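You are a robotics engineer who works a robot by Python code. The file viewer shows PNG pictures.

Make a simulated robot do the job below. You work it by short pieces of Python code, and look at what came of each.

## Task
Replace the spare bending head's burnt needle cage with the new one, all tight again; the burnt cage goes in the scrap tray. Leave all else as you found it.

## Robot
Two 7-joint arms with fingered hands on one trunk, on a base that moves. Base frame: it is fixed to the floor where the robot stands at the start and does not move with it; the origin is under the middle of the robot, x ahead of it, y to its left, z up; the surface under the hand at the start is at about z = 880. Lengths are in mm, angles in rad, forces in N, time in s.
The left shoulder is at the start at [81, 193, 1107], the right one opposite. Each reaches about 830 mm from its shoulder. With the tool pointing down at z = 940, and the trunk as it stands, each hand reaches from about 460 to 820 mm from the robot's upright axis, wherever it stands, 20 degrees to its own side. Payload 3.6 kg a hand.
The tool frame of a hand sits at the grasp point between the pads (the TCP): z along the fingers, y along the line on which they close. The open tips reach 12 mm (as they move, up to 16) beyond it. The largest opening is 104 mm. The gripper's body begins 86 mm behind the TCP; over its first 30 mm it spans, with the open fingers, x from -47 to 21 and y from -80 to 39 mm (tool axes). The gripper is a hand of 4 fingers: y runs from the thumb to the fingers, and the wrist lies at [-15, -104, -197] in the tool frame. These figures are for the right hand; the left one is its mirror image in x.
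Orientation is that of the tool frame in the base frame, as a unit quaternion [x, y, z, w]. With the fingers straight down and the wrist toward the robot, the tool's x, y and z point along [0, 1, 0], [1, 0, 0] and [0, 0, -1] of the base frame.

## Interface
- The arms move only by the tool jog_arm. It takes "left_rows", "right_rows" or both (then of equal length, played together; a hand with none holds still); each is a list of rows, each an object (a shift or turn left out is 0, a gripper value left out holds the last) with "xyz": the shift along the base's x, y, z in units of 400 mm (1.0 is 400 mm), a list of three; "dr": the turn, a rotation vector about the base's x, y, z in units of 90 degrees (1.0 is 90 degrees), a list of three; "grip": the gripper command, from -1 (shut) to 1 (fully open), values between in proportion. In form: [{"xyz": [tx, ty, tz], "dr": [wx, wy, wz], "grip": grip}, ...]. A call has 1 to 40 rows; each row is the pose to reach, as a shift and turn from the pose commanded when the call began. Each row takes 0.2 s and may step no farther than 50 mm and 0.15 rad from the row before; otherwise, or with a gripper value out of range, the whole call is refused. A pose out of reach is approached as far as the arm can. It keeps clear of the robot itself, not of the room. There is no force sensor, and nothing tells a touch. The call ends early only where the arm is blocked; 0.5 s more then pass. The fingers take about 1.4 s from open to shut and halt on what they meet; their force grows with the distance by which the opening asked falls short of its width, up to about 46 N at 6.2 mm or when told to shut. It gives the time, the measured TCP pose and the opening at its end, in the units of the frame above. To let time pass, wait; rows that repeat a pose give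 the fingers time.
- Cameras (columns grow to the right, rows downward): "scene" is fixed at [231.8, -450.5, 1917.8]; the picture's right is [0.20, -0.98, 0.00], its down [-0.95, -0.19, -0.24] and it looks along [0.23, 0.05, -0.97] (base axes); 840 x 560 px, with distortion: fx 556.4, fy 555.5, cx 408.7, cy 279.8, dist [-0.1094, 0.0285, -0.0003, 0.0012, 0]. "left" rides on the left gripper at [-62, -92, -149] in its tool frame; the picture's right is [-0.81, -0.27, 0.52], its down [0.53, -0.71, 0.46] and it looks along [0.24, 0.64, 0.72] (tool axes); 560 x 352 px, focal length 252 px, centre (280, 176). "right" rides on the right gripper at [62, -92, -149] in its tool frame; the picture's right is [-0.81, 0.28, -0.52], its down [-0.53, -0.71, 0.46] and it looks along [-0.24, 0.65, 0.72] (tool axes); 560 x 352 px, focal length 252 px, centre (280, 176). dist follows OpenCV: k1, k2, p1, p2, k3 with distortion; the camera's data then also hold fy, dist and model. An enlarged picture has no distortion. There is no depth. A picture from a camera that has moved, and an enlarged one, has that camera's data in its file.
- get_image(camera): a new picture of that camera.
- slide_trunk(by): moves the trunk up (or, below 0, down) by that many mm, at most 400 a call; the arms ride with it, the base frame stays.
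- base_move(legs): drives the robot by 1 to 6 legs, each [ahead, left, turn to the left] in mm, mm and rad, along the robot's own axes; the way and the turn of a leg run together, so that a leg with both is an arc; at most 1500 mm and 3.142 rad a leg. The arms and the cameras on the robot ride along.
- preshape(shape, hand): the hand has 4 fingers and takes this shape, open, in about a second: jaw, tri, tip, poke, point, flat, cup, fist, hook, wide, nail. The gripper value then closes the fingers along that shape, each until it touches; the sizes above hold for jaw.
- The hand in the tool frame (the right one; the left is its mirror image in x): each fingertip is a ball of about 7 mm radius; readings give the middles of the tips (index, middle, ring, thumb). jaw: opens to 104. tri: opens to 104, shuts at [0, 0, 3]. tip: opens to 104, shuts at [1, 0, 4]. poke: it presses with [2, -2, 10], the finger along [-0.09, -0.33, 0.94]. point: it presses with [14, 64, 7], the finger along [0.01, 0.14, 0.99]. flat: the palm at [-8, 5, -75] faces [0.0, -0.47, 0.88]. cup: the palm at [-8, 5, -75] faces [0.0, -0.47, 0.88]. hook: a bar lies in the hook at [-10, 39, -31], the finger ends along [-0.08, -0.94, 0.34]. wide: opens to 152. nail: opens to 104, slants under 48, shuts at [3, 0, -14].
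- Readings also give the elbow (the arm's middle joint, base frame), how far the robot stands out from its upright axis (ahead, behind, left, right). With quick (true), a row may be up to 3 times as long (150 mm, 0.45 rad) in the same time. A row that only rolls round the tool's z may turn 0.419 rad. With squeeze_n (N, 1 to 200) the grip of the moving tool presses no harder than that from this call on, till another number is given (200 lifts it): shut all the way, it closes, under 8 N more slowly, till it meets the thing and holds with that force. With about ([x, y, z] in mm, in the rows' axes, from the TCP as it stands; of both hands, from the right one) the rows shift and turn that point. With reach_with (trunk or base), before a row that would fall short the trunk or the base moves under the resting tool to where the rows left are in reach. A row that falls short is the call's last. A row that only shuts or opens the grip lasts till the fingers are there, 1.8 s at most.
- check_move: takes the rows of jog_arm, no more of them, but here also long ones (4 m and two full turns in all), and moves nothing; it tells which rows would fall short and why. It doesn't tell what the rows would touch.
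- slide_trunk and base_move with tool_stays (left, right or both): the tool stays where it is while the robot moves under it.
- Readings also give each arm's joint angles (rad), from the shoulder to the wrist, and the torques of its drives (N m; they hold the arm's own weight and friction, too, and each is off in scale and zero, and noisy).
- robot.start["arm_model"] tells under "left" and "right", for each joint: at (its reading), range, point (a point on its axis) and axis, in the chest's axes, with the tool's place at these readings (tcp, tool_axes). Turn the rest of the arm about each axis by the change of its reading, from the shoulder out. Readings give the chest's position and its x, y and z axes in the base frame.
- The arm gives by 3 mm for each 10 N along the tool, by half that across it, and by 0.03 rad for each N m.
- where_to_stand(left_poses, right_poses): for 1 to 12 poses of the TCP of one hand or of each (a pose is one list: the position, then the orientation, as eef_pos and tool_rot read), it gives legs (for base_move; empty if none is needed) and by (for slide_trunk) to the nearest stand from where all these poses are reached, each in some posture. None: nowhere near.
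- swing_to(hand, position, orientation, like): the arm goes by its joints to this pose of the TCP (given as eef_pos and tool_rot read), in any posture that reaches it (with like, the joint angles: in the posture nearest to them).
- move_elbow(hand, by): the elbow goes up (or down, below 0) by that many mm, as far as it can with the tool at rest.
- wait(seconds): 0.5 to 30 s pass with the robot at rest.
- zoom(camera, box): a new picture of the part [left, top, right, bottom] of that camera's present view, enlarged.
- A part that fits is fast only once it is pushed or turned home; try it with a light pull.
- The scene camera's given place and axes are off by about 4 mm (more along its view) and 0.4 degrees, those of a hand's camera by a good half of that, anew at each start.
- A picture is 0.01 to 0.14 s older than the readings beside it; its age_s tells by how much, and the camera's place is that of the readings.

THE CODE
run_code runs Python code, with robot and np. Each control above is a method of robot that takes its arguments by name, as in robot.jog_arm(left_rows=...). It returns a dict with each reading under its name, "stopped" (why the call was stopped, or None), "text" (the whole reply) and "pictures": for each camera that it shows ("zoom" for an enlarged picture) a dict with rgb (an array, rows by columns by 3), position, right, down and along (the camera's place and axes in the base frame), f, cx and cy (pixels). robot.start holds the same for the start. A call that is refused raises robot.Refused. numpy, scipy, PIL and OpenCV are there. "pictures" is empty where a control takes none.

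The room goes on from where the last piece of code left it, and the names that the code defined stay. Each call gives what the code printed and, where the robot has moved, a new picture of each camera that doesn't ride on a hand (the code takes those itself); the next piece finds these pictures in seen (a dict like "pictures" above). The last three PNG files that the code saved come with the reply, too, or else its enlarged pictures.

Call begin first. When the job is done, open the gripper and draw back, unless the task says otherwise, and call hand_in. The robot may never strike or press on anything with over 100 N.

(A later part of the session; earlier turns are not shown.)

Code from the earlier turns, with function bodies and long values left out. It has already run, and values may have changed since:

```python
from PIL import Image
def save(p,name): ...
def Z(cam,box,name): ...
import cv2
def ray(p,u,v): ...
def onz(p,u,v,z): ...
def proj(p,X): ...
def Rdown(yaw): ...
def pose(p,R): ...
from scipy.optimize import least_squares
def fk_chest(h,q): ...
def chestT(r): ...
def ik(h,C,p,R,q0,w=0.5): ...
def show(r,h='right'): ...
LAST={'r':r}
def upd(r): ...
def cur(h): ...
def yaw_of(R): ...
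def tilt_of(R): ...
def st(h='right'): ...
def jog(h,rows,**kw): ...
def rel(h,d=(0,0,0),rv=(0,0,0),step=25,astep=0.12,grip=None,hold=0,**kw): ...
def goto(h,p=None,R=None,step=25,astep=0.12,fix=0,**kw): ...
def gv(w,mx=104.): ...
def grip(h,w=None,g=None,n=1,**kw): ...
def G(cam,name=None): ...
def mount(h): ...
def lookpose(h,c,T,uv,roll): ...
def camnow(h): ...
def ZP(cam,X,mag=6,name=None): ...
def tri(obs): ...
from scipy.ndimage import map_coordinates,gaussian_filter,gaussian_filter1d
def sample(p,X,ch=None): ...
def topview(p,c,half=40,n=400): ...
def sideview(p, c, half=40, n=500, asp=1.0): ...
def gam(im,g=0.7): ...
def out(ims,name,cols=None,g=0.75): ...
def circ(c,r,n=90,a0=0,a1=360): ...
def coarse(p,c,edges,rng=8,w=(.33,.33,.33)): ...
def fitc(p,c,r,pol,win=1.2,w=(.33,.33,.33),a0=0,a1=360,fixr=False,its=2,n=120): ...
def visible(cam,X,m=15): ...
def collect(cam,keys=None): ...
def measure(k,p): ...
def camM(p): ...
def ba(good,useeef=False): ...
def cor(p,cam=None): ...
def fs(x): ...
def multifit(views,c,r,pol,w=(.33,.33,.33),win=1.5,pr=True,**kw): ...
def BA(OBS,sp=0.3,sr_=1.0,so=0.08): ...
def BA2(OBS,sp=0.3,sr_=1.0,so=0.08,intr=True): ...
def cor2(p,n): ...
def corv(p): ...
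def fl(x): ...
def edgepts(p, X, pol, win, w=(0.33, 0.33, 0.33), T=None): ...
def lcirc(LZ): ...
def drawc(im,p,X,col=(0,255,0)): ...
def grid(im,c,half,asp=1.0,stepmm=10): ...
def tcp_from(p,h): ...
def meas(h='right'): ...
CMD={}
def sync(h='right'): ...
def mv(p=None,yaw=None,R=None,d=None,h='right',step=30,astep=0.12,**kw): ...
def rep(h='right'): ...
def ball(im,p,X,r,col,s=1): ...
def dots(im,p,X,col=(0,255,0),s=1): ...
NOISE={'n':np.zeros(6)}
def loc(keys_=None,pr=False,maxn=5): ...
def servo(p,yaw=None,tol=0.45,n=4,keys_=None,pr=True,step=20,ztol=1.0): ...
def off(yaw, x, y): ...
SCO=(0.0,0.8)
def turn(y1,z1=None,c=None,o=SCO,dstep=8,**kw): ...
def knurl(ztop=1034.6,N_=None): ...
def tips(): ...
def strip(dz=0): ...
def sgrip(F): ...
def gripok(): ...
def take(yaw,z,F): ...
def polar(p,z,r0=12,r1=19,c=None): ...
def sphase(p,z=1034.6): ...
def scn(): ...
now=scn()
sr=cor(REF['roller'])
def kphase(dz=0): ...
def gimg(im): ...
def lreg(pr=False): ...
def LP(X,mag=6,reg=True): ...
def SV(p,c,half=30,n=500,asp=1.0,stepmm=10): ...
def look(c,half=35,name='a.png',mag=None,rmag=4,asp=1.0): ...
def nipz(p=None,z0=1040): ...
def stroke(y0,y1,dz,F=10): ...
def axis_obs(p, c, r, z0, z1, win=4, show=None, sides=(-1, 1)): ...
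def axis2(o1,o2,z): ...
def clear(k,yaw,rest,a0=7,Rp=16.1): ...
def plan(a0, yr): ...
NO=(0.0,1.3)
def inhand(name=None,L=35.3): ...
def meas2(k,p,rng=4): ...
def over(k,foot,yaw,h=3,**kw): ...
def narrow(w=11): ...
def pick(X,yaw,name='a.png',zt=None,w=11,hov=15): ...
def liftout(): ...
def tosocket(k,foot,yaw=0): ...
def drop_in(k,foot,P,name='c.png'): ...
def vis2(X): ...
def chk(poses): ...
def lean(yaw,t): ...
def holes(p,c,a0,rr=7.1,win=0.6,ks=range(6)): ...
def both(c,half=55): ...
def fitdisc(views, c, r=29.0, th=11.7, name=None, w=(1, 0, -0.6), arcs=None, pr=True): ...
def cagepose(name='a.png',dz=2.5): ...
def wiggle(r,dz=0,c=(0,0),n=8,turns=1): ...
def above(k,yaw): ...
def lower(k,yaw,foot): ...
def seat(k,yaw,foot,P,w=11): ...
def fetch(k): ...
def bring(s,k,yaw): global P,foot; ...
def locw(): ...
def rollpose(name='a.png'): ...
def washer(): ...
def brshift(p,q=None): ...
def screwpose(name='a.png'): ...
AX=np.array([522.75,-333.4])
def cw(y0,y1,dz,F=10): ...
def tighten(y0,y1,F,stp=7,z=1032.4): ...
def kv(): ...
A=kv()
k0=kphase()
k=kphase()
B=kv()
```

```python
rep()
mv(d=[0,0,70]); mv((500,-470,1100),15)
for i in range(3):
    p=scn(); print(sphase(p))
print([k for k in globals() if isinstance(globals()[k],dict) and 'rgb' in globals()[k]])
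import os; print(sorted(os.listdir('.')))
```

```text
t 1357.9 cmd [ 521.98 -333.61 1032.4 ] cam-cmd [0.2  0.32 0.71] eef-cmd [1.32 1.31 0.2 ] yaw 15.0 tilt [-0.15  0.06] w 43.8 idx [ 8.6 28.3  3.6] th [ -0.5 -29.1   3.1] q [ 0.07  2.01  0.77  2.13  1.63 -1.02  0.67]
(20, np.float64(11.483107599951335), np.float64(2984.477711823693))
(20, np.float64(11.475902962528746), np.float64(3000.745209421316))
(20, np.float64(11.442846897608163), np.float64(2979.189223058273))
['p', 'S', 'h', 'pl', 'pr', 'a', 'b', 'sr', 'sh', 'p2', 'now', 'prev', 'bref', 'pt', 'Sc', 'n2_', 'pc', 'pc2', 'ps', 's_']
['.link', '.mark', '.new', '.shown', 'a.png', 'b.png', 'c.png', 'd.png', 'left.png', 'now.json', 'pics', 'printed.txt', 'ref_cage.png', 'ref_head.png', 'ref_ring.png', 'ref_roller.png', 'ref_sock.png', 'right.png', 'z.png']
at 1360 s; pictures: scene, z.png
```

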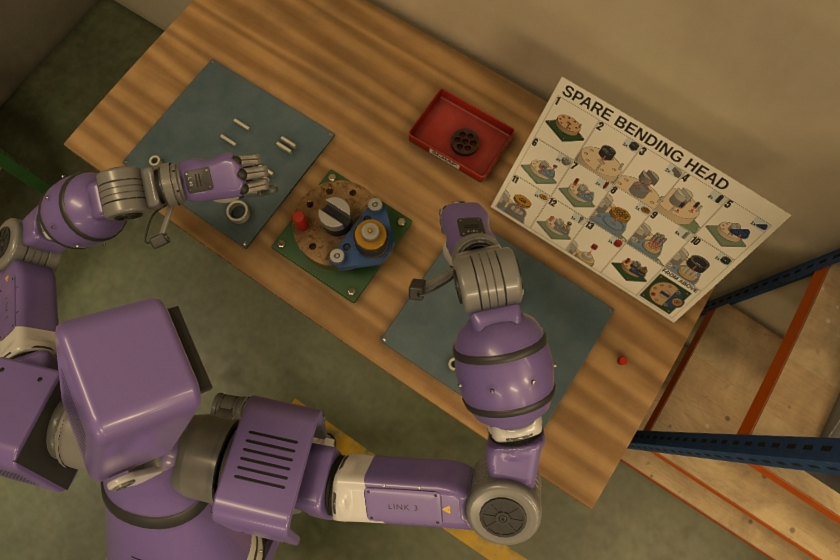

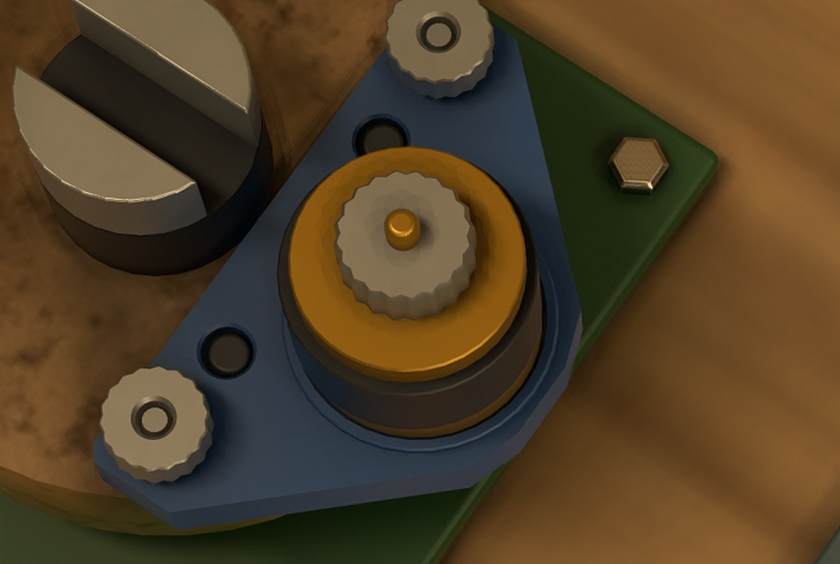

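```python
for k in ['S','h','sr','sh','p2','now','prev','bref','pt','Sc','n2_','pc','pc2','ps','s_']:
    q=globals()[k]; print(k,q.get('cam'),np.array(q['rgb']).shape,round(q['f']),round(q['cx']),round(q['cy']),np.round(q['position']))
print(len(os.listdir('pics')),sorted(os.listdir('pics'))[:20])
Image.open('ref_head.png').save('a.png')
```

```text
S None (560, 840, 3) 556 409 280 [ 232. -450. 1918.]
h scene (564, 840, 3) 4163 692 600 [ 235. -449. 1925.]
sr scene (564, 840, 3) 4163 692 600 [ 234. -453. 1920.]
sh scene (564, 840, 3) 2064 660 451 [ 234. -453. 1920.]
p2 None (564, 840, 3) 1258 42 139 [ 232. -450. 1918.]
now scene (564, 840, 3) 4163 692 600 [ 234. -453. 1920.]
prev scene (564, 840, 3) 2064 660 451 [ 234. -453. 1920.]
bref right (352, 560, 3) 1509 345 -144 [ 402. -288. 1204.]
pt scene (564, 840, 3) 2762 136 1012 [ 234. -453. 1920.]
Sc scene (560, 840, 3) 556 409 280 [ 234. -453. 1920.]
n2_ scene (564, 840, 3) 4163 692 600 [ 234. -453. 1920.]
pc scene (564, 840, 3) 5690 -1143 -435 [ 234. -453. 1920.]
pc2 scene (564, 840, 3) 5699 -1407 -106 [ 234. -453. 1920.]
ps scene (564, 840, 3) 6626 -882 142 [ 234. -453. 1920.]
s_ scene (564, 840, 3) 4163 692 600 [ 234. -453. 1920.]
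4860 ['000_left.json', '000_left.png', '000_right.json', '000_right.png', '000_scene.json', '000_scene.png', '001_scene.json', '001_scene.png', '002_zoom.json', '002_zoom.png', '003_zoom.json', '003_zoom.png', '004_zoom.json', '004_zoom.png', '005_zoom.json', '005_zoom.png', '006_zoom.json', '006_zoom.png', '007_zoom.json', '007_zoom.png']
at 1360 s; pictures: a.png
```

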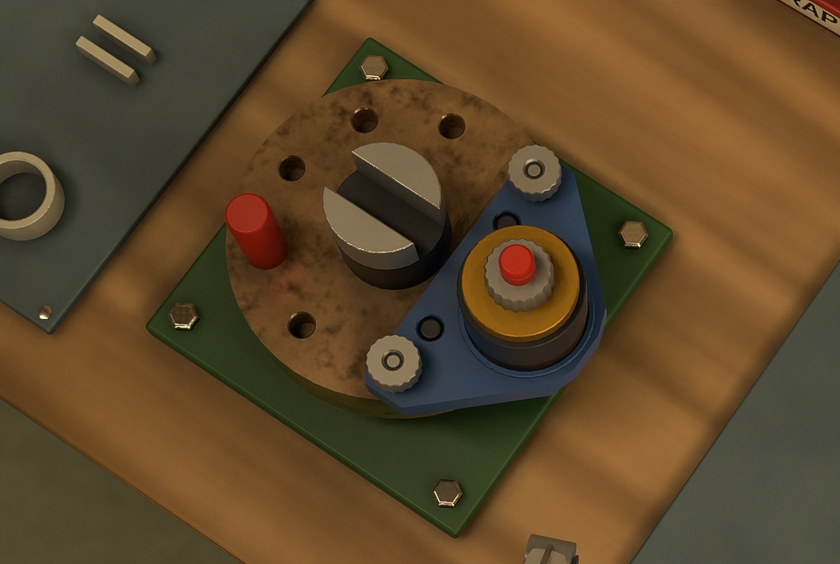

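```python
pn=scn()
ims=[]
for q in [sr,now,pn]:
    ims.append(topview(q,(*AX,1034.6),22,440))
out(ims,'a.png')
def teeth(p,z=1034.6):
    c=np.array(AX,float)
    for it in range(3):
        im,ang,s=polar(p,z,12,19,c); I=(im[...,0].astype(float)-im[...,2])
        g=-gaussian_filter1d(I,1.5,axis=0,order=1); g=gaussian_filter1d(g,1.0,axis=1)
        e=s[g.argmax(0)]
        m=np.cos(ang-np.radians(20))>0.1
        A=np.c_[np.ones_like(ang),np.cos(ang),np.sin(ang)][m]; x=np.linalg.lstsq(A,e[m],rcond=None)[0]
        r=e[m]-A@x
        break
    return x,{n:(round(abs((r*np.exp(-1j*n*ang[m])).mean()),3),round((-np.degrees(np.angle((r*np.exp(-1j*n*(ang[m]-np.radians(20)))).sum()))/n)%(360/n),1)) for n in (18,19,20,21)}
for q in [sr,now,pn]: print(teeth(q))
```

```text
(array([16.12, -1.19, -0.97]), {18: (np.float64(0.084), np.float64(19.7)), 19: (np.float64(0.121), np.float64(1.7)), 20: (np.float64(0.152), np.float64(2.4)), 21: (np.float64(0.097), np.float64(2.0))})
(array([16.21, -1.18, -1.04]), {18: (np.float64(0.088), np.float64(18.2)), 19: (np.float64(0.109), np.float64(0.6)), 20: (np.float64(0.144), np.float64(1.7)), 21: (np.float64(0.1), np.float64(1.6))})
(array([16.15, -0.99, -0.34]), {18: (np.float64(0.079), np.float64(17.6)), 19: (np.float64(0.117), np.float64(17.6)), 20: (np.float64(0.132), np.float64(0.4)), 21: (np.float64(0.117), np.float64(1.5))})
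at 1360 s; pictures: z.png, a.png
```

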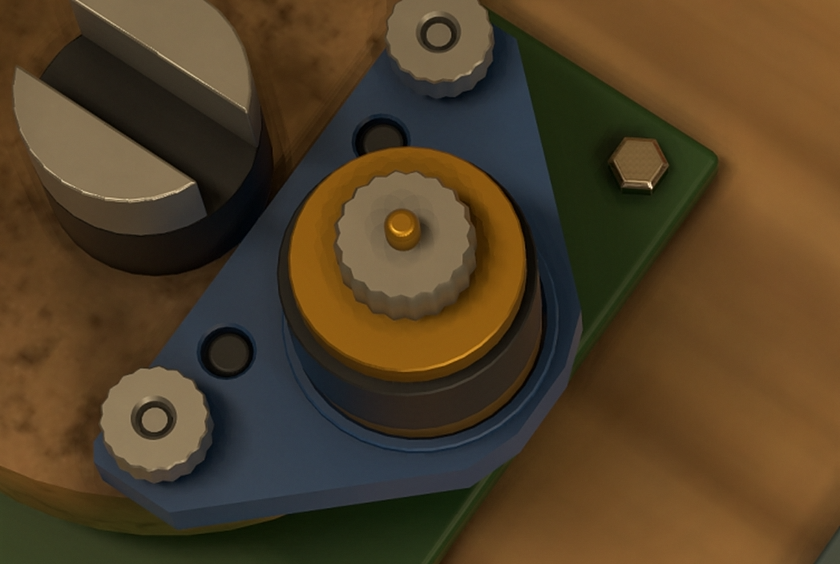

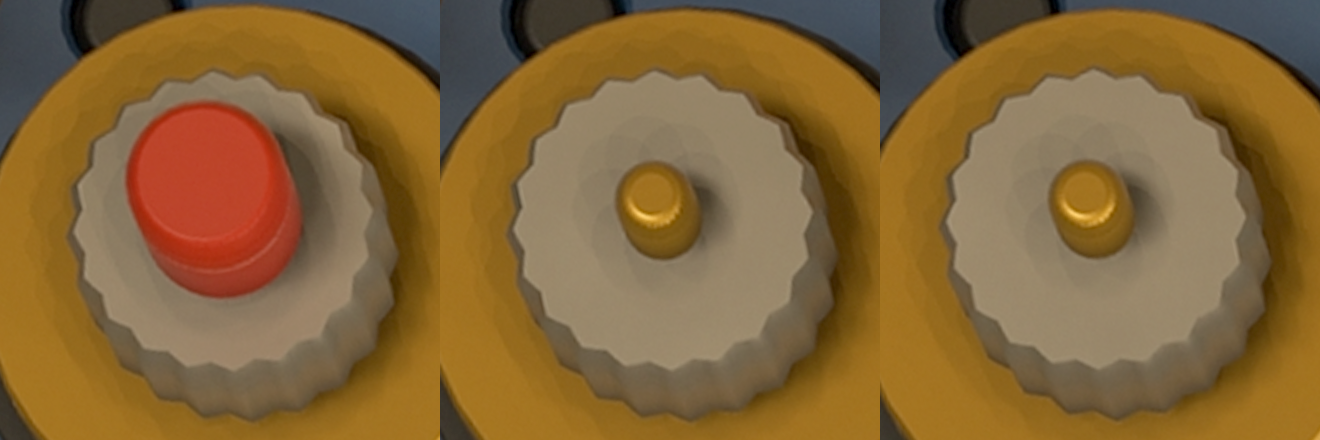

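```python
p_before=pn
mv(np.r_[AX,1075]-off(25,*SCO),25)
servo(np.r_[AX,1055]-off(25,*SCO),25)
tighten(25,-10,27,stp=5)
turn(15); print('nip',nipz())
mv(d=[0,0,70]); mv((500,-470,1100),15)
pn=scn(); print(teeth(pn))
out([topview(q,(*AX,1034.6),22,440) for q in [now,p_before,pn]],'b.png')
```

```text
servo [ 522.02 -333.74 1055.  ] err [-0.24 -0.11  0.72] its 2 yaw 24.6 [-0.05 -0.09] ['nutN', 'dowN'] res 0.04
True w 22.9 i [ 9.4 19.   3.7] m [-7.4 19.9  4.6] t [  0.4 -18.    2. ]
24.67 ph 10.3 a 0.31
20 lag 0.12 ph 12.1 a 0.06 tot 0.0 [-1.36  0.83  0.26] w 22.9 i [10.6 18.1  4.3] m [-8.  21.   4.6] t [ -0.7 -18.    2.1]
15 lag 0.33 ph 17.9 a 0.32 tot -11.3 [-1.88  1.22  0.57] w 22.7 i [ 9.9 17.6  3. ] m [-8.  21.   4.6] t [ -1.9 -17.5   2.3]
10 lag 0.60 ph 12.9 a 0.47 tot -16.4 [-1.53  1.14  0.57] w 22.1 i [ 9.9 17.6  3. ] m [-6.4 21.6  3.8] t [ -3.5 -18.5   1.7]
5 lag 0.70 ph 11.0 a 0.24 tot -16.4 [-1.25 -0.06  0.22] w 21.7 i [10.  17.7  4.1] m [-10.4  19.4   4. ] t [ -1.8 -17.7   2. ]
0 lag 0.18 ph 2.5 a 0.21 tot -16.4 [ 4.52  2.35 -0.52] w 19.3 i [ 8.1 14.8  2.6] m [-8.1 15.7  3.5] t [12.6  9.1 -9.2]
nip (np.float64(1042.4), np.float64(1034.3))
(array([16.12, -0.97, -0.31]), {18: (np.float64(0.078), np.float64(17.9)), 19: (np.float64(0.122), np.float64(17.7)), 20: (np.float64(0.133), np.float64(0.2)), 21: (np.float64(0.111), np.float64(1.4))})
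at 1379 s; pictures: scene, a.png, z.png, b.png
```

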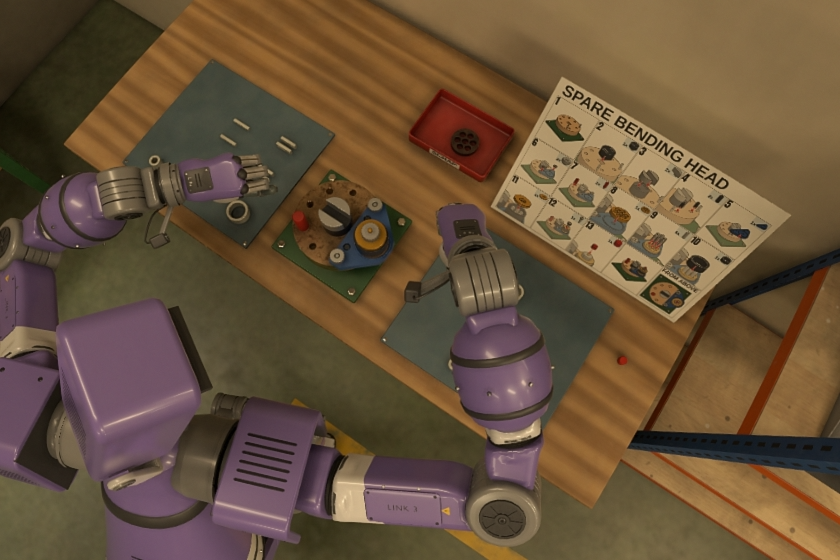

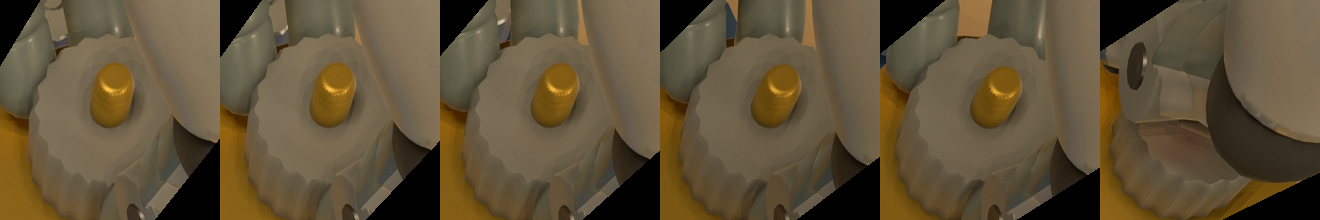

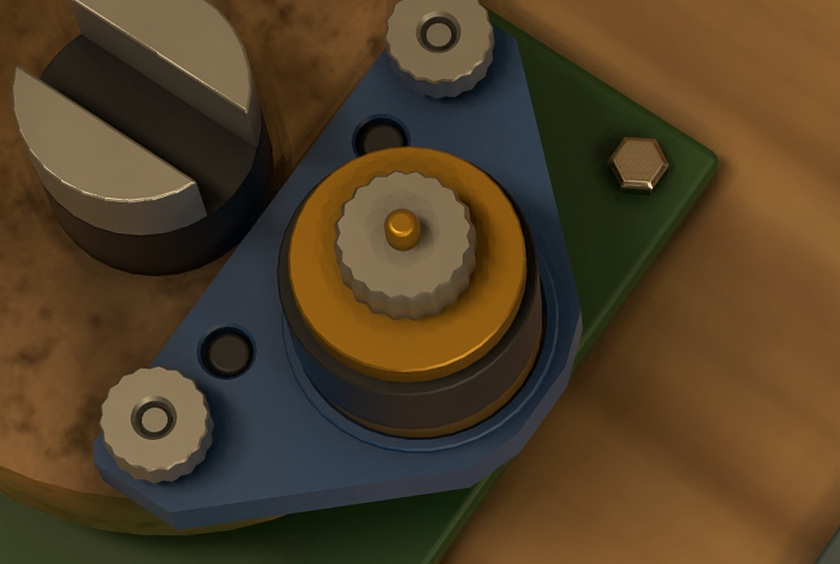

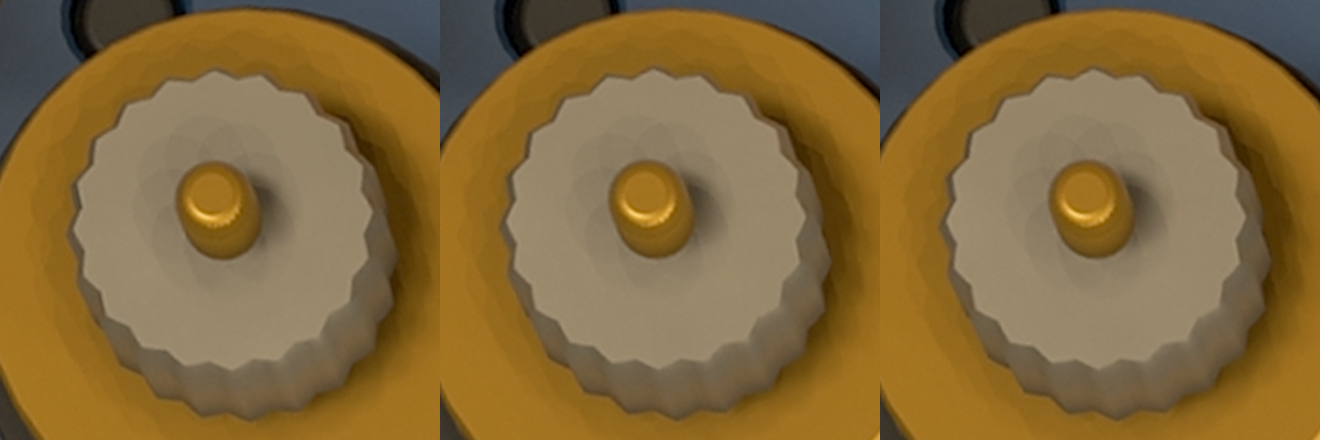

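```python
pc3=cor(ZP('scene',(411.7,-828.2,890),6,'b.png'))
out([topview(pc3,(411.7,-828.2,897.5),20,500)],'a.png')
for y in (15,0,-15,-30,-45):
    print(y,chk([((411.7,-828.2,1000),Rdown(y)),((411.7,-828.2,897),Rdown(y))]))
```

```text
15 right hand would fall short: row 1, 2 (row 1: the arm is stretched; short by 15.0 mm and 0.0 rad; no clear posture reaches the last pose from here; it does with the base 0.0 mm ahead and -100.0 to the left; it does with the tool turned by [-0.244, -0.07, 0.0] rad about the base axes; with reach_with the robot looks for a place from which the rows are in reach)
0 every row is in reach
-15 every row is in reach
-30 every row is in reach
-45 every row is in reach
at 1379 s; pictures: scene, b.png, a.png
```

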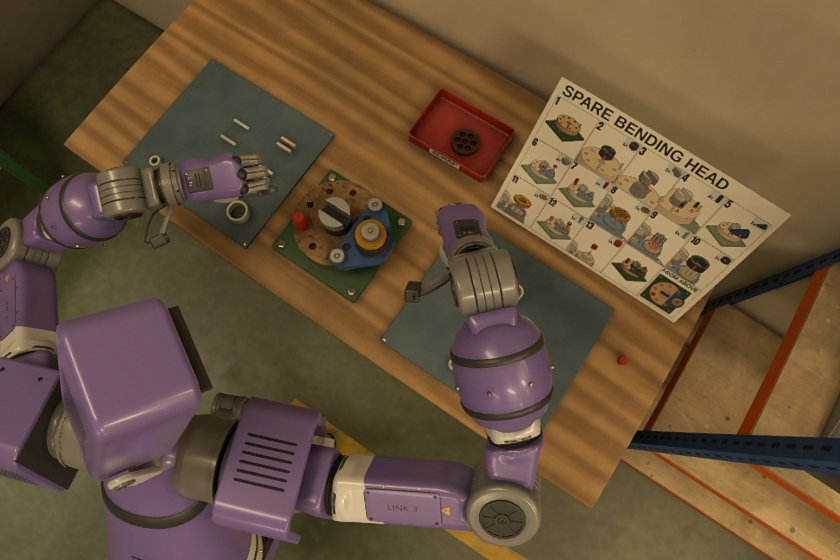

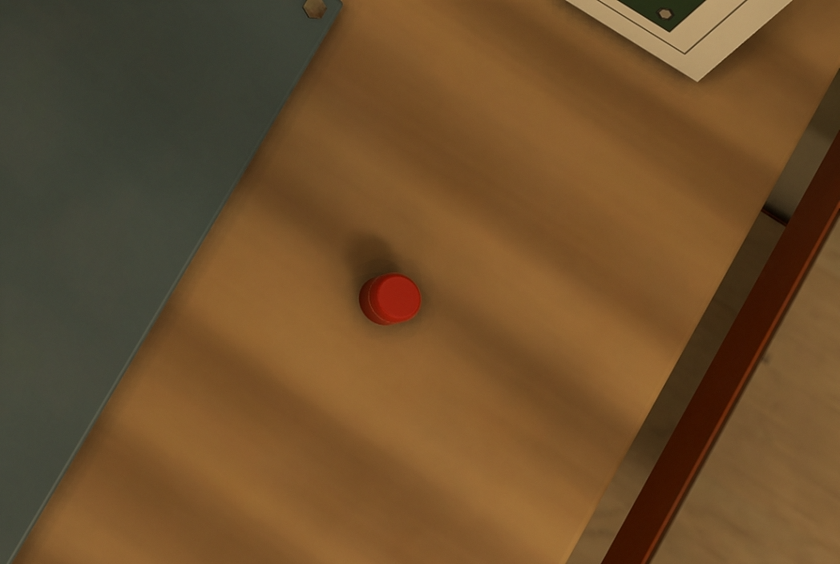

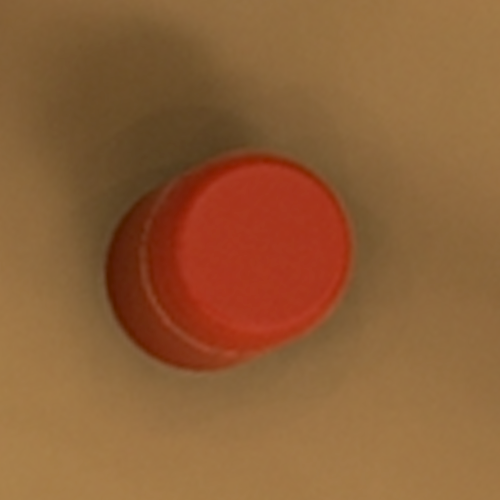

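```python
Sg=cor(dict(seen['scene'],cam='scene'))
print('poster corner',onz(pc3,697,80,885),'table edge',onz(pc3,700,320,885),onz(pc3,570,560,885))
print('upright',[onz(Sg,632,438,z) for z in (0,400,885)],[onz(Sg,705,312,z) for z in (0,400,885)])
print(fitc(pc3,(411.7,-828.5,896),7.6,0,win=1.5,w=(1,-1,0),a0=-150,a1=30))
mv((430,-700,1080),-20); mv((405,-815,1020),-30); rep(); print(LAST['r']['right_elbow'])
r=robot.get_image(camera='right'); Image.fromarray(gam(cv2.resize(np.array(r['pictures']['right']['rgb']),None,fx=2,fy=2),0.75)).save('a.png')
```

```text
poster corner [ 505.3  -924.26  885.  ] table edge [ 425.87 -931.32  885.  ] [ 341.03 -896.2   885.  ]
upright [array([  309.79, -1219.77,     0.  ]), array([  293.91, -1059.99,   400.  ]), array([ 274.65, -866.27,  885.  ])] [array([  798.31, -1441.12,     0.  ]), array([  680.68, -1235.24,   400.  ]), array([ 538.05, -985.62,  885.  ])]
(array([ 411.82, -829.27,  896.  ]), np.float64(7.660572623808031), 0.9)
t 1382.9 cmd [ 405. -815. 1020.] cam-cmd [-1.01  2.91 -0.51] eef-cmd [-3.   2.8  0.5] yaw -29.8 tilt [-0.    0.14] w 43.2 idx [ 8.4 27.9  3.3] th [ -0.3 -29.8   3. ] q [ 0.43  1.36  0.95  1.21  1.08 -1.56 -0.12]
[132.3, -606.5, 1059.8]
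at 1383 s; pictures: scene, a.png
```

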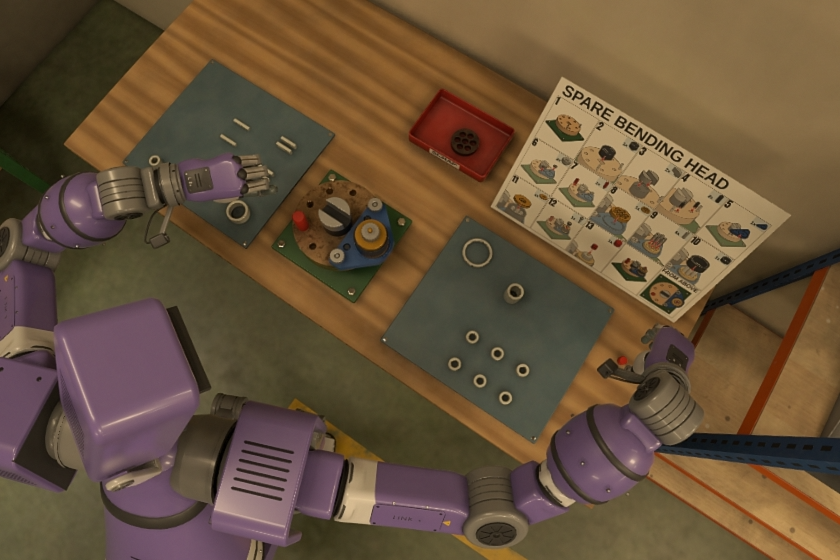

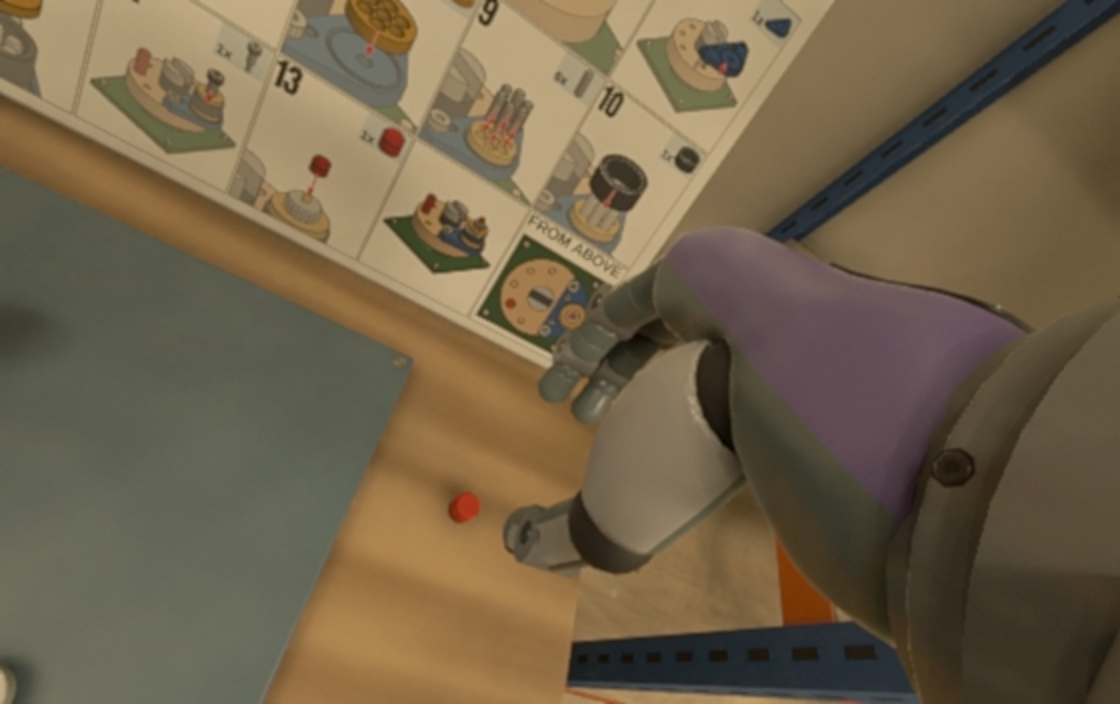

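```python
from scipy.ndimage import label
CAPM=[(0,7.65),(10.8,7.65),(12.3,7.0),(13,5.7)]
def cappts(c,ax=(0,0,1)):
    ax=np.array(ax,float); ax/=np.linalg.norm(ax); u=np.cross(ax,[0,1,0]); u/=np.linalg.norm(u); v=np.cross(ax,u)
    a=np.radians(np.arange(0,360,4)); return np.concatenate([np.array(c)+h*ax+r*(np.cos(a)[:,None]*u+np.sin(a)[:,None]*v) for h,r in CAPM])
def redmask(p,c):
    im=gaussian_filter(np.array(p['rgb']).astype(float),(1,1,0)); m=(im[...,1]/(im[...,0]+3)<0.45)&(im[...,0]>35)
    L,n=label(m); uv=proj(p,np.array(c)+[0,0,7])[0]
    best=min([i for i in range(1,n+1) if (L==i).sum()>150],key=lambda i:np.linalg.norm(np.array(np.nonzero(L==i))[::-1].mean(1)-uv))
    return L==best
DIRS=np.stack([np.cos(np.radians(np.arange(0,360,6))),np.sin(np.radians(np.arange(0,360,6)))],1)
def supp(m):
    v,u=np.nonzero(m); return (np.c_[u+0.5,v+0.5]@DIRS.T).max(0)+0.3
def capfit(ps,c,freez=False,tilt=False):
    c=np.array(c,float); S_=[supp(redmask(p,c)) for p in ps]
    def un(x): return np.r_[x[:2],x[2] if freez else c[2]],((x[3],x[4],1) if tilt else (0,0,1))
    def f(x):
        X=cappts(*un(x)); return np.r_[np.concatenate([((proj(p,X)@DIRS.T).max(0)-s)/p['f']*np.linalg.norm(p['position']-c) for p,s in zip(ps,S_)]),x[3:]*1.0]
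    s=least_squares(f,np.r_[c,0,0],loss='cauchy',f_scale=0.15); return (*un(s.x),np.median(np.abs(s.fun)))
ps_=cor(ZP('scene',(411.7,-828.2,890),6))
c0=np.array([411.8,-829.2,884.5])
print('scene',capfit([pc3],c0))
for z in (1020,970,935):
    if z<1020: mv(np.r_[c0[:2],z]-off(-30,*NO),-30)
    b=cor(ZP('right',c0+[0,0,6],6)); P,R=tcp_from(b['raw'],'right')[:2]
    print(z,capfit([b],c0),capfit([b,pc3],c0,True)); rep()
im=np.array(b['rgb']).copy(); dots(im,b,cappts(capfit([b],c0)[0])[::3]); out([im,np.array(b['rgb'])],'a.png')
```

```text
scene (array([ 412.05, -828.86,  884.5 ]), (0, 0, 1), np.float64(0.3103384802471968))
1020 (array([ 412.85, -828.29,  884.5 ]), (0, 0, 1), np.float64(0.12573757744271186)) (array([ 411.39, -825.08,  891.53]), (0, 0, 1), np.float64(0.13818414343635432))
t 1382.9 cmd [ 405. -815. 1020.] cam-cmd [-1.01  2.91 -0.51] eef-cmd [-3.   2.8  0.5] yaw -29.8 tilt [-0.    0.14] w 43.2 idx [ 8.4 27.9  3.3] th [ -0.3 -29.8   3. ] q [ 0.43  1.36  0.95  1.21  1.08 -1.56 -0.12]
970 (array([ 412.06, -827.71,  884.5 ]), (0, 0, 1), np.float64(0.22886453404259227)) (array([ 412.51, -829.57,  882.34]), (0, 0, 1), np.float64(0.3402367506087831))
t 1383.8 cmd [ 410.67 -828.55  970.  ] cam-cmd [-1.49  1.2   0.23] eef-cmd [-1.97 -0.05  1.  ] yaw -29.9 tilt [ 0.07 -0.09] w 43.2 idx [ 8.4 27.9  3.3] th [ -0.3 -29.8   3. ] q [ 0.42  1.31  0.88  1.16  1.09 -1.44 -0.17]
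935 (array([ 411.36, -827.94,  884.5 ]), (0, 0, 1), np.float64(0.11276246058961106)) (array([ 412.22, -829.69,  882.19]), (0, 0, 1), np.float64(0.29558351500196184))
t 1384.6 cmd [ 410.67 -828.55  935.  ] cam-cmd [-1.7   0.38 -0.58] eef-cmd [-1.57 -0.05 -0.4 ] yaw -30.0 tilt [-0.02 -0.18] w 43.2 idx [ 8.4 27.9  3.3] th [ -0.3 -29.8   3. ] q [ 0.41  1.24  0.87  1.18  1.06 -1.39 -0.18]
at 1385 s; pictures: scene, a.png
```

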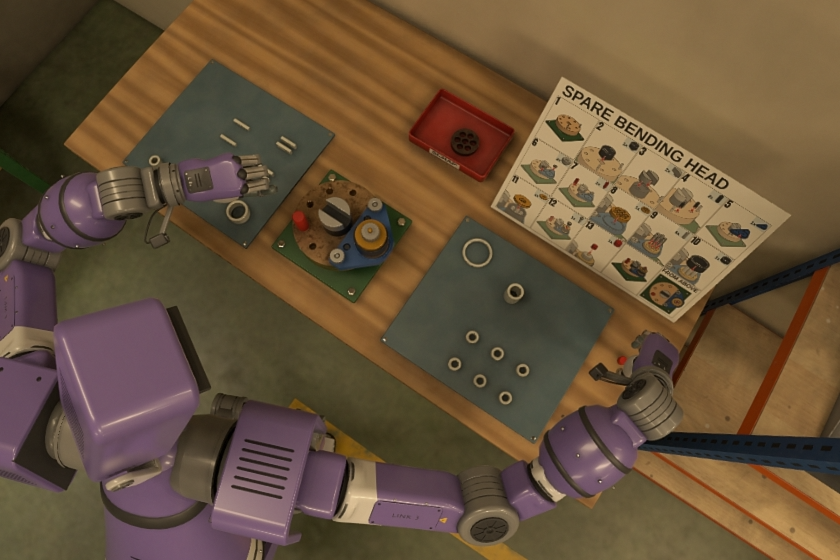

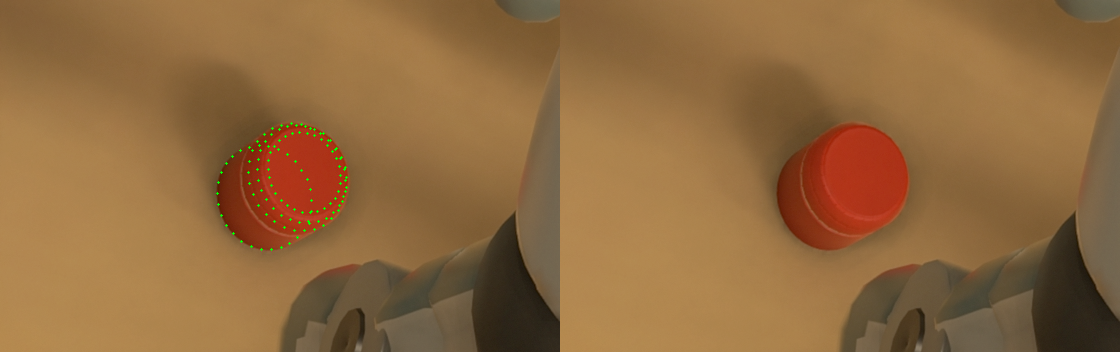

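```python
V=[b]
for T,y in [((380,-790,935),-30),((355,-780,930),-30),((400,-850,935),-50),((425,-835,935),-45),((370,-830,935),-45),((411,-828,930),-10)]:
    print(chk([(T,Rdown(y))])[:40],end=' ')
    mv(T,y); q=cor(ZP('right',c0+[0,0,6],6)); 
    try:
        f=capfit([q],c0); print(T,y,f[0],round(f[2],2)); V.append(q)
    except Exception as e: print(e)
out([np.array(q['rgb']) for q in V],'a.png',3)
print(capfit(V,c0,True))
```

```text
every row is in reach (380, -790, 935) -30 [ 411.12 -827.29  884.5 ] 0.15
every row is in reach (355, -780, 930) -30 [ 409.9  -828.74  884.5 ] 5.82
every row is in reach (400, -850, 935) -50 [ 414.26 -828.36  884.5 ] 0.16
every row is in reach (425, -835, 935) -45 [ 412.55 -828.82  884.5 ] 0.11
every row is in reach (370, -830, 935) -45 [ 411.03 -826.73  884.5 ] 0.15
every row is in reach (411, -828, 930) -10 [ 410.83 -827.58  884.5 ] 0.22
(array([ 412.61, -829.71,  880.63]), (0, 0, 1), np.float64(0.6703280453465729))
at 1390 s; pictures: scene, a.png
```

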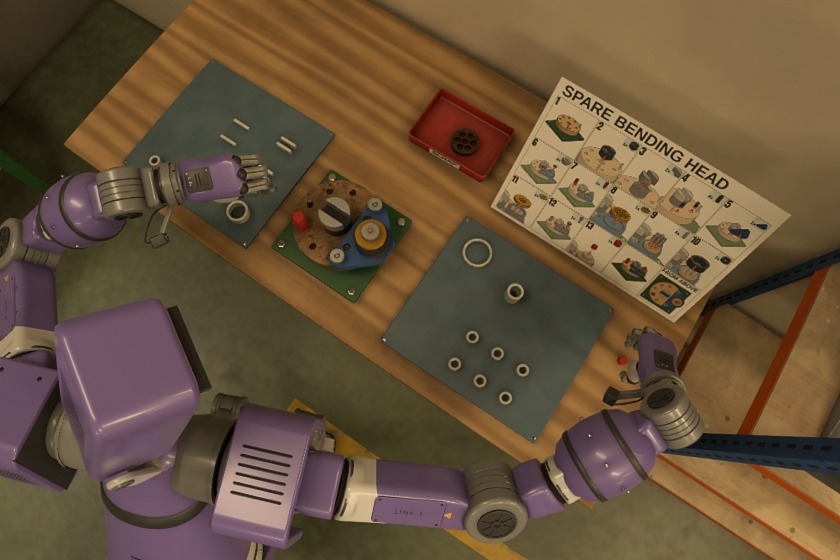

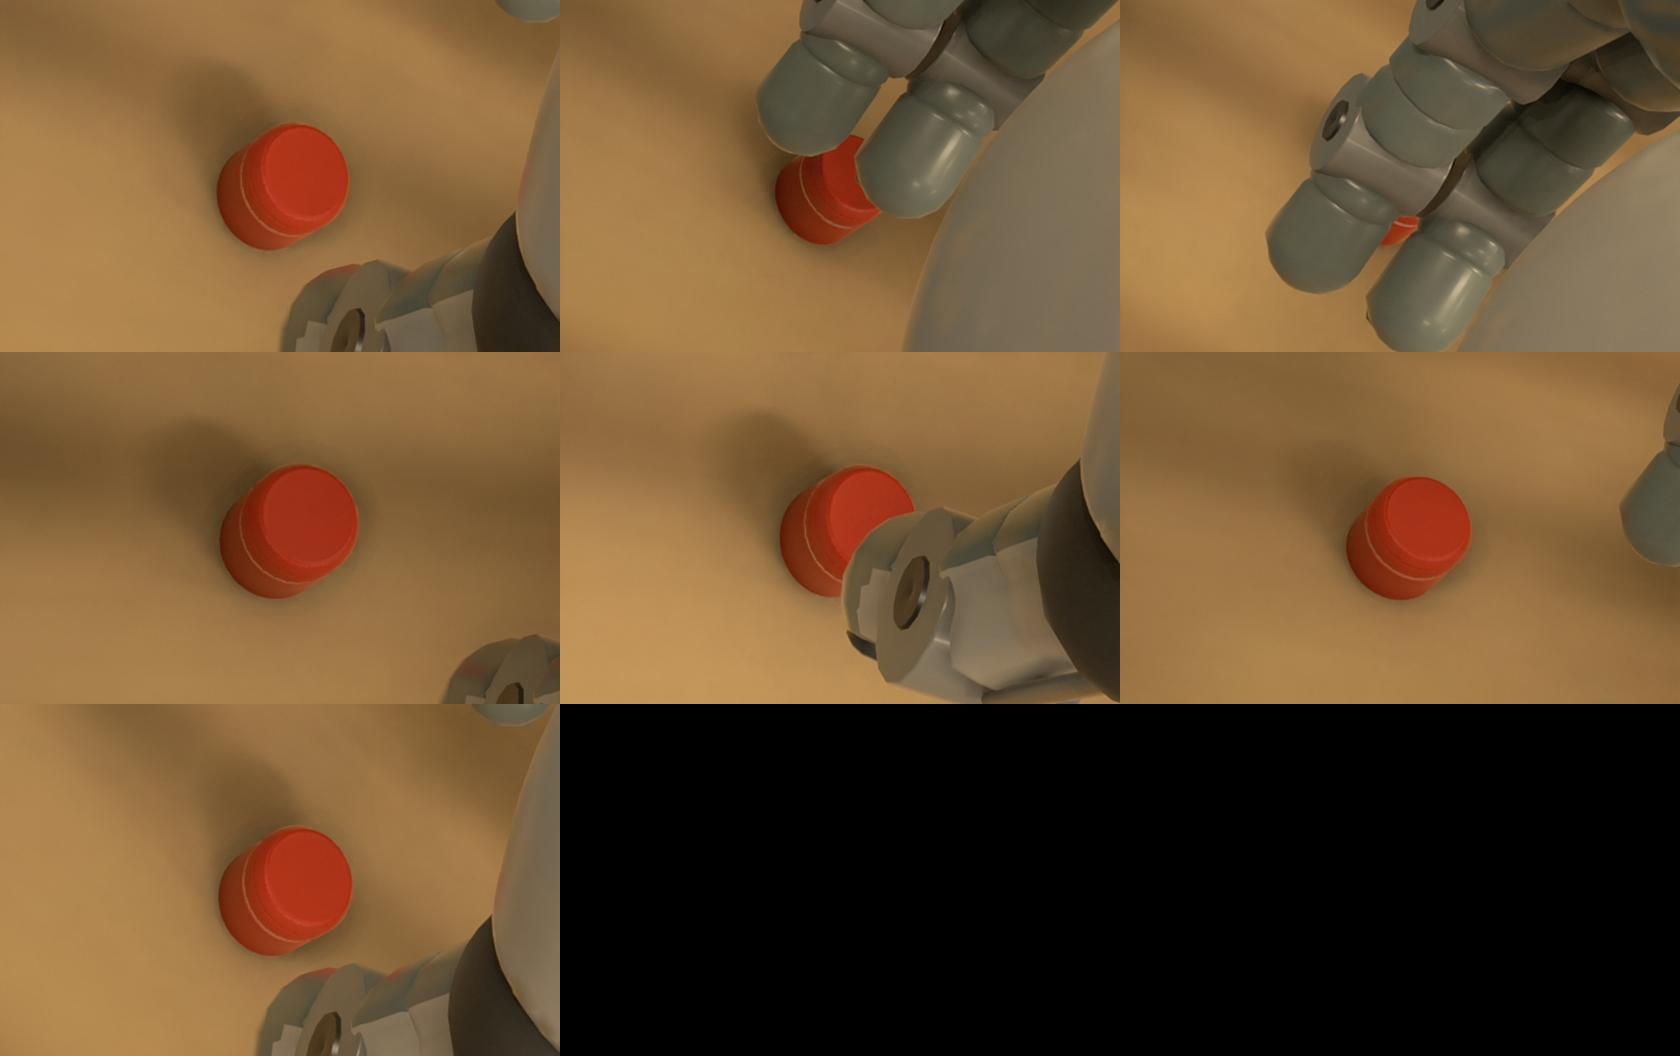

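```python
G=[V[i] for i in (0,3,5,6)]
print(capfit(G,c0,True)); print(capfit(G+[pc3],c0,True))
for z in (880,882,884,886):
    print(z,[np.round(capfit([q],np.r_[c0[:2],z])[0][:2],1) for q in G+[pc3]])
cor_=onz(pc3,342,3,888.5); print(cor_)
mv((440,-770,945),-10)
q=cor(ZP('right',cor_+[-15,0,0],5)); out([cv2.resize(np.array(q['rgb']),None,fx=2,fy=2)],'a.png'); qm=q
```

```text
(array([ 411.92, -828.73,  882.29]), (0, 0, 1), np.float64(0.5005787984507966))
(array([ 412.59, -829.81,  880.38]), (0, 0, 1), np.float64(0.5724146161121902))
880 [array([ 412.4, -830. ]), array([ 414.7, -831.4]), array([ 412.4, -828.9]), array([ 413.2, -829.3]), array([ 412.8, -830.5])]
882 [array([ 411.9, -829.1]), array([ 414.5, -829.4]), array([ 411.8, -828. ]), array([ 412.2, -828.5]), array([ 412.5, -829.7])]
884 [array([ 411.5, -828.2]), array([ 414.3, -828.6]), array([ 411.2, -827.4]), array([ 410.8, -827.4]), array([ 412.1, -829. ])]
886 [array([ 411. , -827.3]), array([ 414.1, -827.8]), array([ 410.6, -826. ]), array([ 410.1, -826.7]), array([ 411.9, -829.3])]
[ 507.41 -804.26  888.5 ]
at 1391 s; pictures: scene, a.png
```

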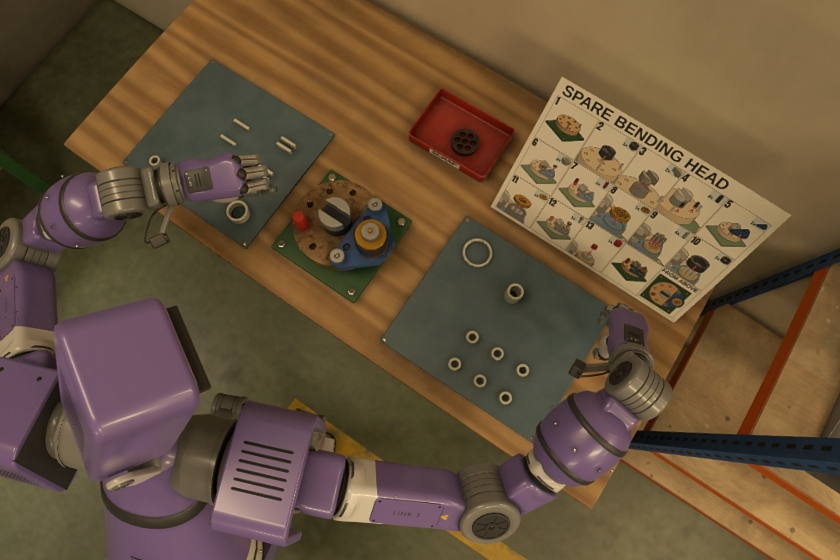

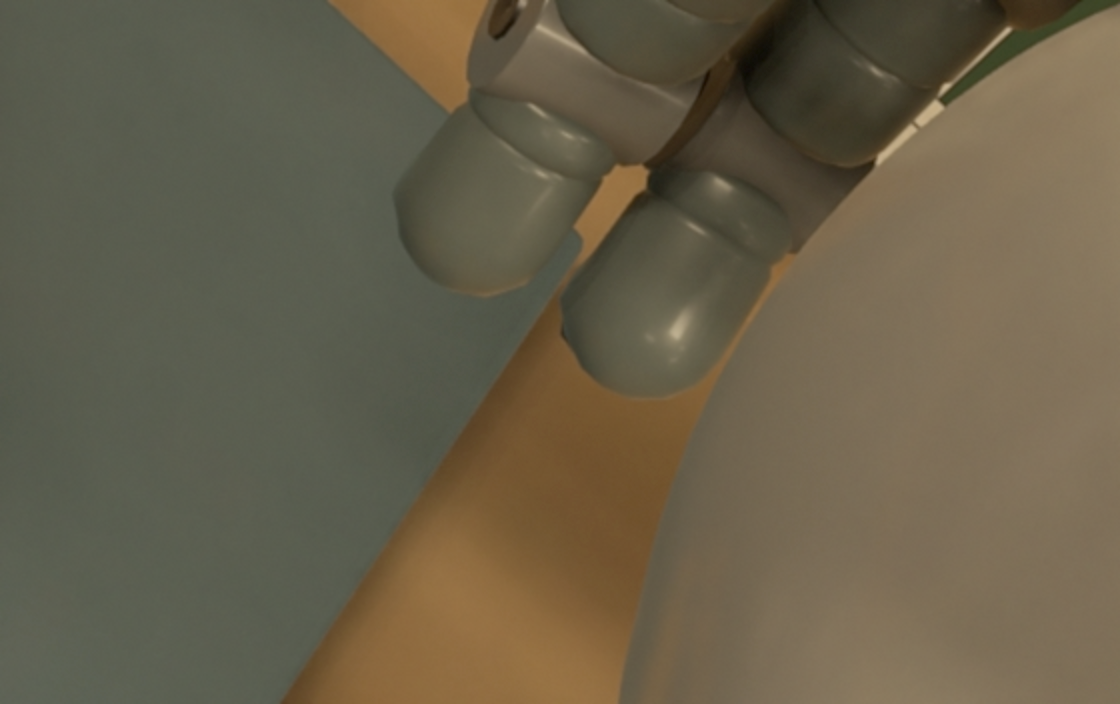

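```python
A_=onz(Sg,467,216,888.5); B_=onz(Sg,384,340,888.5); print(A_,B_,camnow('left')['position'])
r=robot.get_image(camera='left'); im=cv2.resize(np.array(r['pictures']['left']['rgb']),None,fx=2,fy=2); out([im],'b.png')
print(proj(camnow('left'),A_),proj(camnow('left'),B_))
a1=LP(A_,6); a2=LP(B_,6,reg=False)
out([SV(a1,A_,25,500,stepmm=5),SV(a2,B_,25,500,stepmm=5)],'a.png')
```

```text
[ 638.55 -494.02  888.5 ] [ 365.83 -383.58  888.5 ] [ 429.2   -37.66 1111.44]
[[411.25 189.06]] [[631.86  61.22]]
at 1391 s; pictures: b.png, a.png
```

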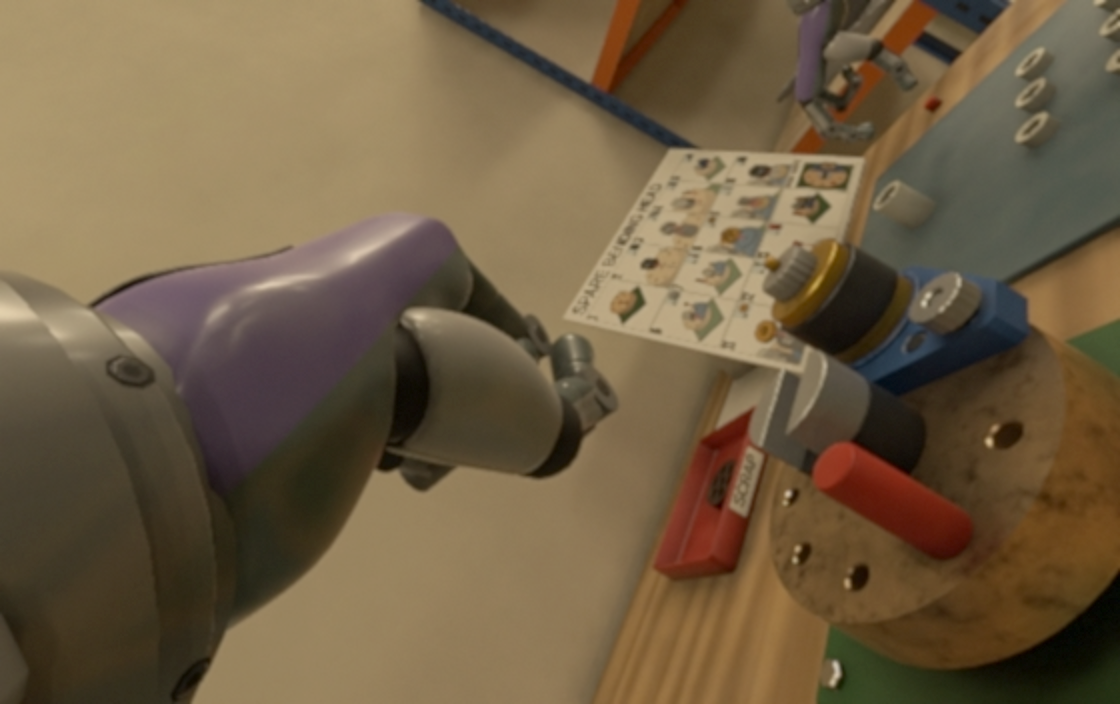

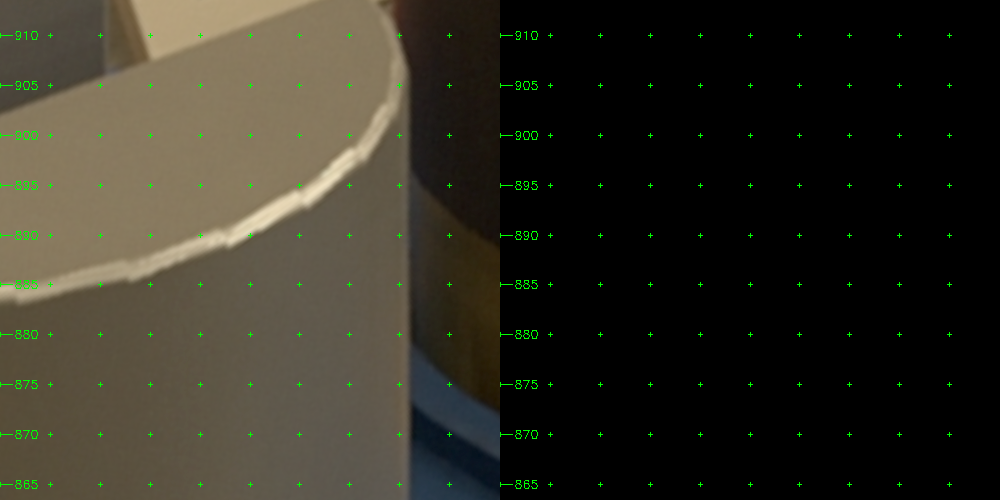

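```python
E_=onz(camnow('left'),530,126,888.5); E_=A_+(B_-A_)*np.dot(E_-A_,B_-A_)/np.dot(B_-A_,B_-A_)
c0=np.array([412.5,-829.6,881.0])
a1=LP(E_,6); a2=LP(c0,6,reg=False)
out([SV(a1,E_,25,500,stepmm=5),SV(a2,c0+[0,0,9],25,500,stepmm=5)],'a.png')
print(capfit([a2,pc3],c0,True),capfit(G+[a2,pc3],c0,True))
```

```text
(array([ 414.05, -831.78,  878.43]), (0, 0, 1), np.float64(0.6221597390997431)) (array([ 413.35, -830.84,  878.7 ]), (0, 0, 1), np.float64(0.7387573492161397))
at 1391 s; pictures: a.png
```

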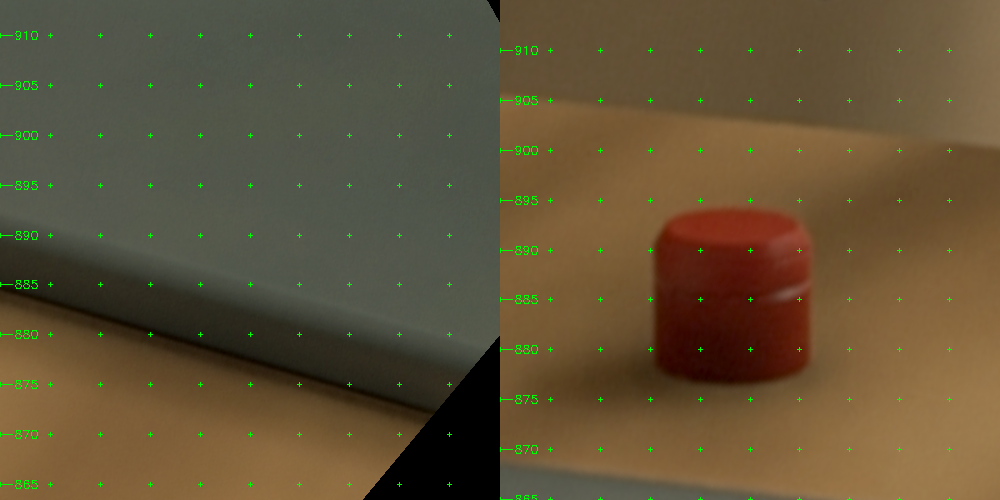

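```python
c0=np.array([412.5,-829.8,880.5]); Y=-30
def caprel():
    b=cor(ZP('right',c0+[0,0,6],6)); P,R=loc(); b2=cor2(b['raw'],NOISE['n']) if False else b
    c,_,res=capfit([b],c0); Pm,Rm=tcp_from(b['raw'],'right')[:2]
    return c,P,R,res,b
mv(np.r_[c0[:2],935]-off(Y,*NO),Y); grip('right',36)
for z in (912,901):
    mv(np.r_[CMD['right'][0][:2],z],Y,step=10)
    for i in range(3):
        c,P,R,res,b=caprel(); rel_=R.inv().apply(c-P); print(z,'cap',c,'tool',rel_,'res %.2f'%res,'P',P)
        e=c-P-off(Y,*NO); e[2]=z-P[2]
        if np.linalg.norm(e[:2])<0.6: break
        mv(d=e*[0.8,0.8,0])
a2=LP(c0+[0,0,10],6,reg=False)
out([SV(a2,c0+[0,0,15],35,600,stepmm=5),cv2.resize(np.array(b['rgb']),None,fx=1.5,fy=1.5)],'a.png'); print(tips())
```

```text
912 cap [ 412.73 -829.34  880.5 ] tool [ 0.77  3.79 32.32] res 0.33 P [ 409.06 -828.09  912.82]
912 cap [ 412.24 -829.48  880.5 ] tool [ 1.45  0.92 31.24] res 0.25 P [ 410.73 -830.3   911.74]
912 cap [ 411.63 -829.22  880.5 ] tool [-0.42  1.59 32.15] res 0.30 P [ 410.48 -828.02  912.65]
901 cap [ 413.12 -830.92  880.5 ] tool [-1.38  0.61 18.52] res 0.39 P [ 413.3  -829.44  899.03]
901 cap [ 412.77 -830.21  880.5 ] tool [-0.65  1.84 19.27] res 0.41 P [ 411.53 -828.71  899.77]
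901 cap [ 410.96 -829.18  880.5 ] tool [ 0.5   1.33 20.01] res 0.31 P [ 409.55 -828.96  900.51]
w 34.9 i [ 8.2 25.3  4.6] m [-9.1 24.9  4.3] t [  0.1 -26.1   3.8]
at 1397 s; pictures: scene, a.png
```

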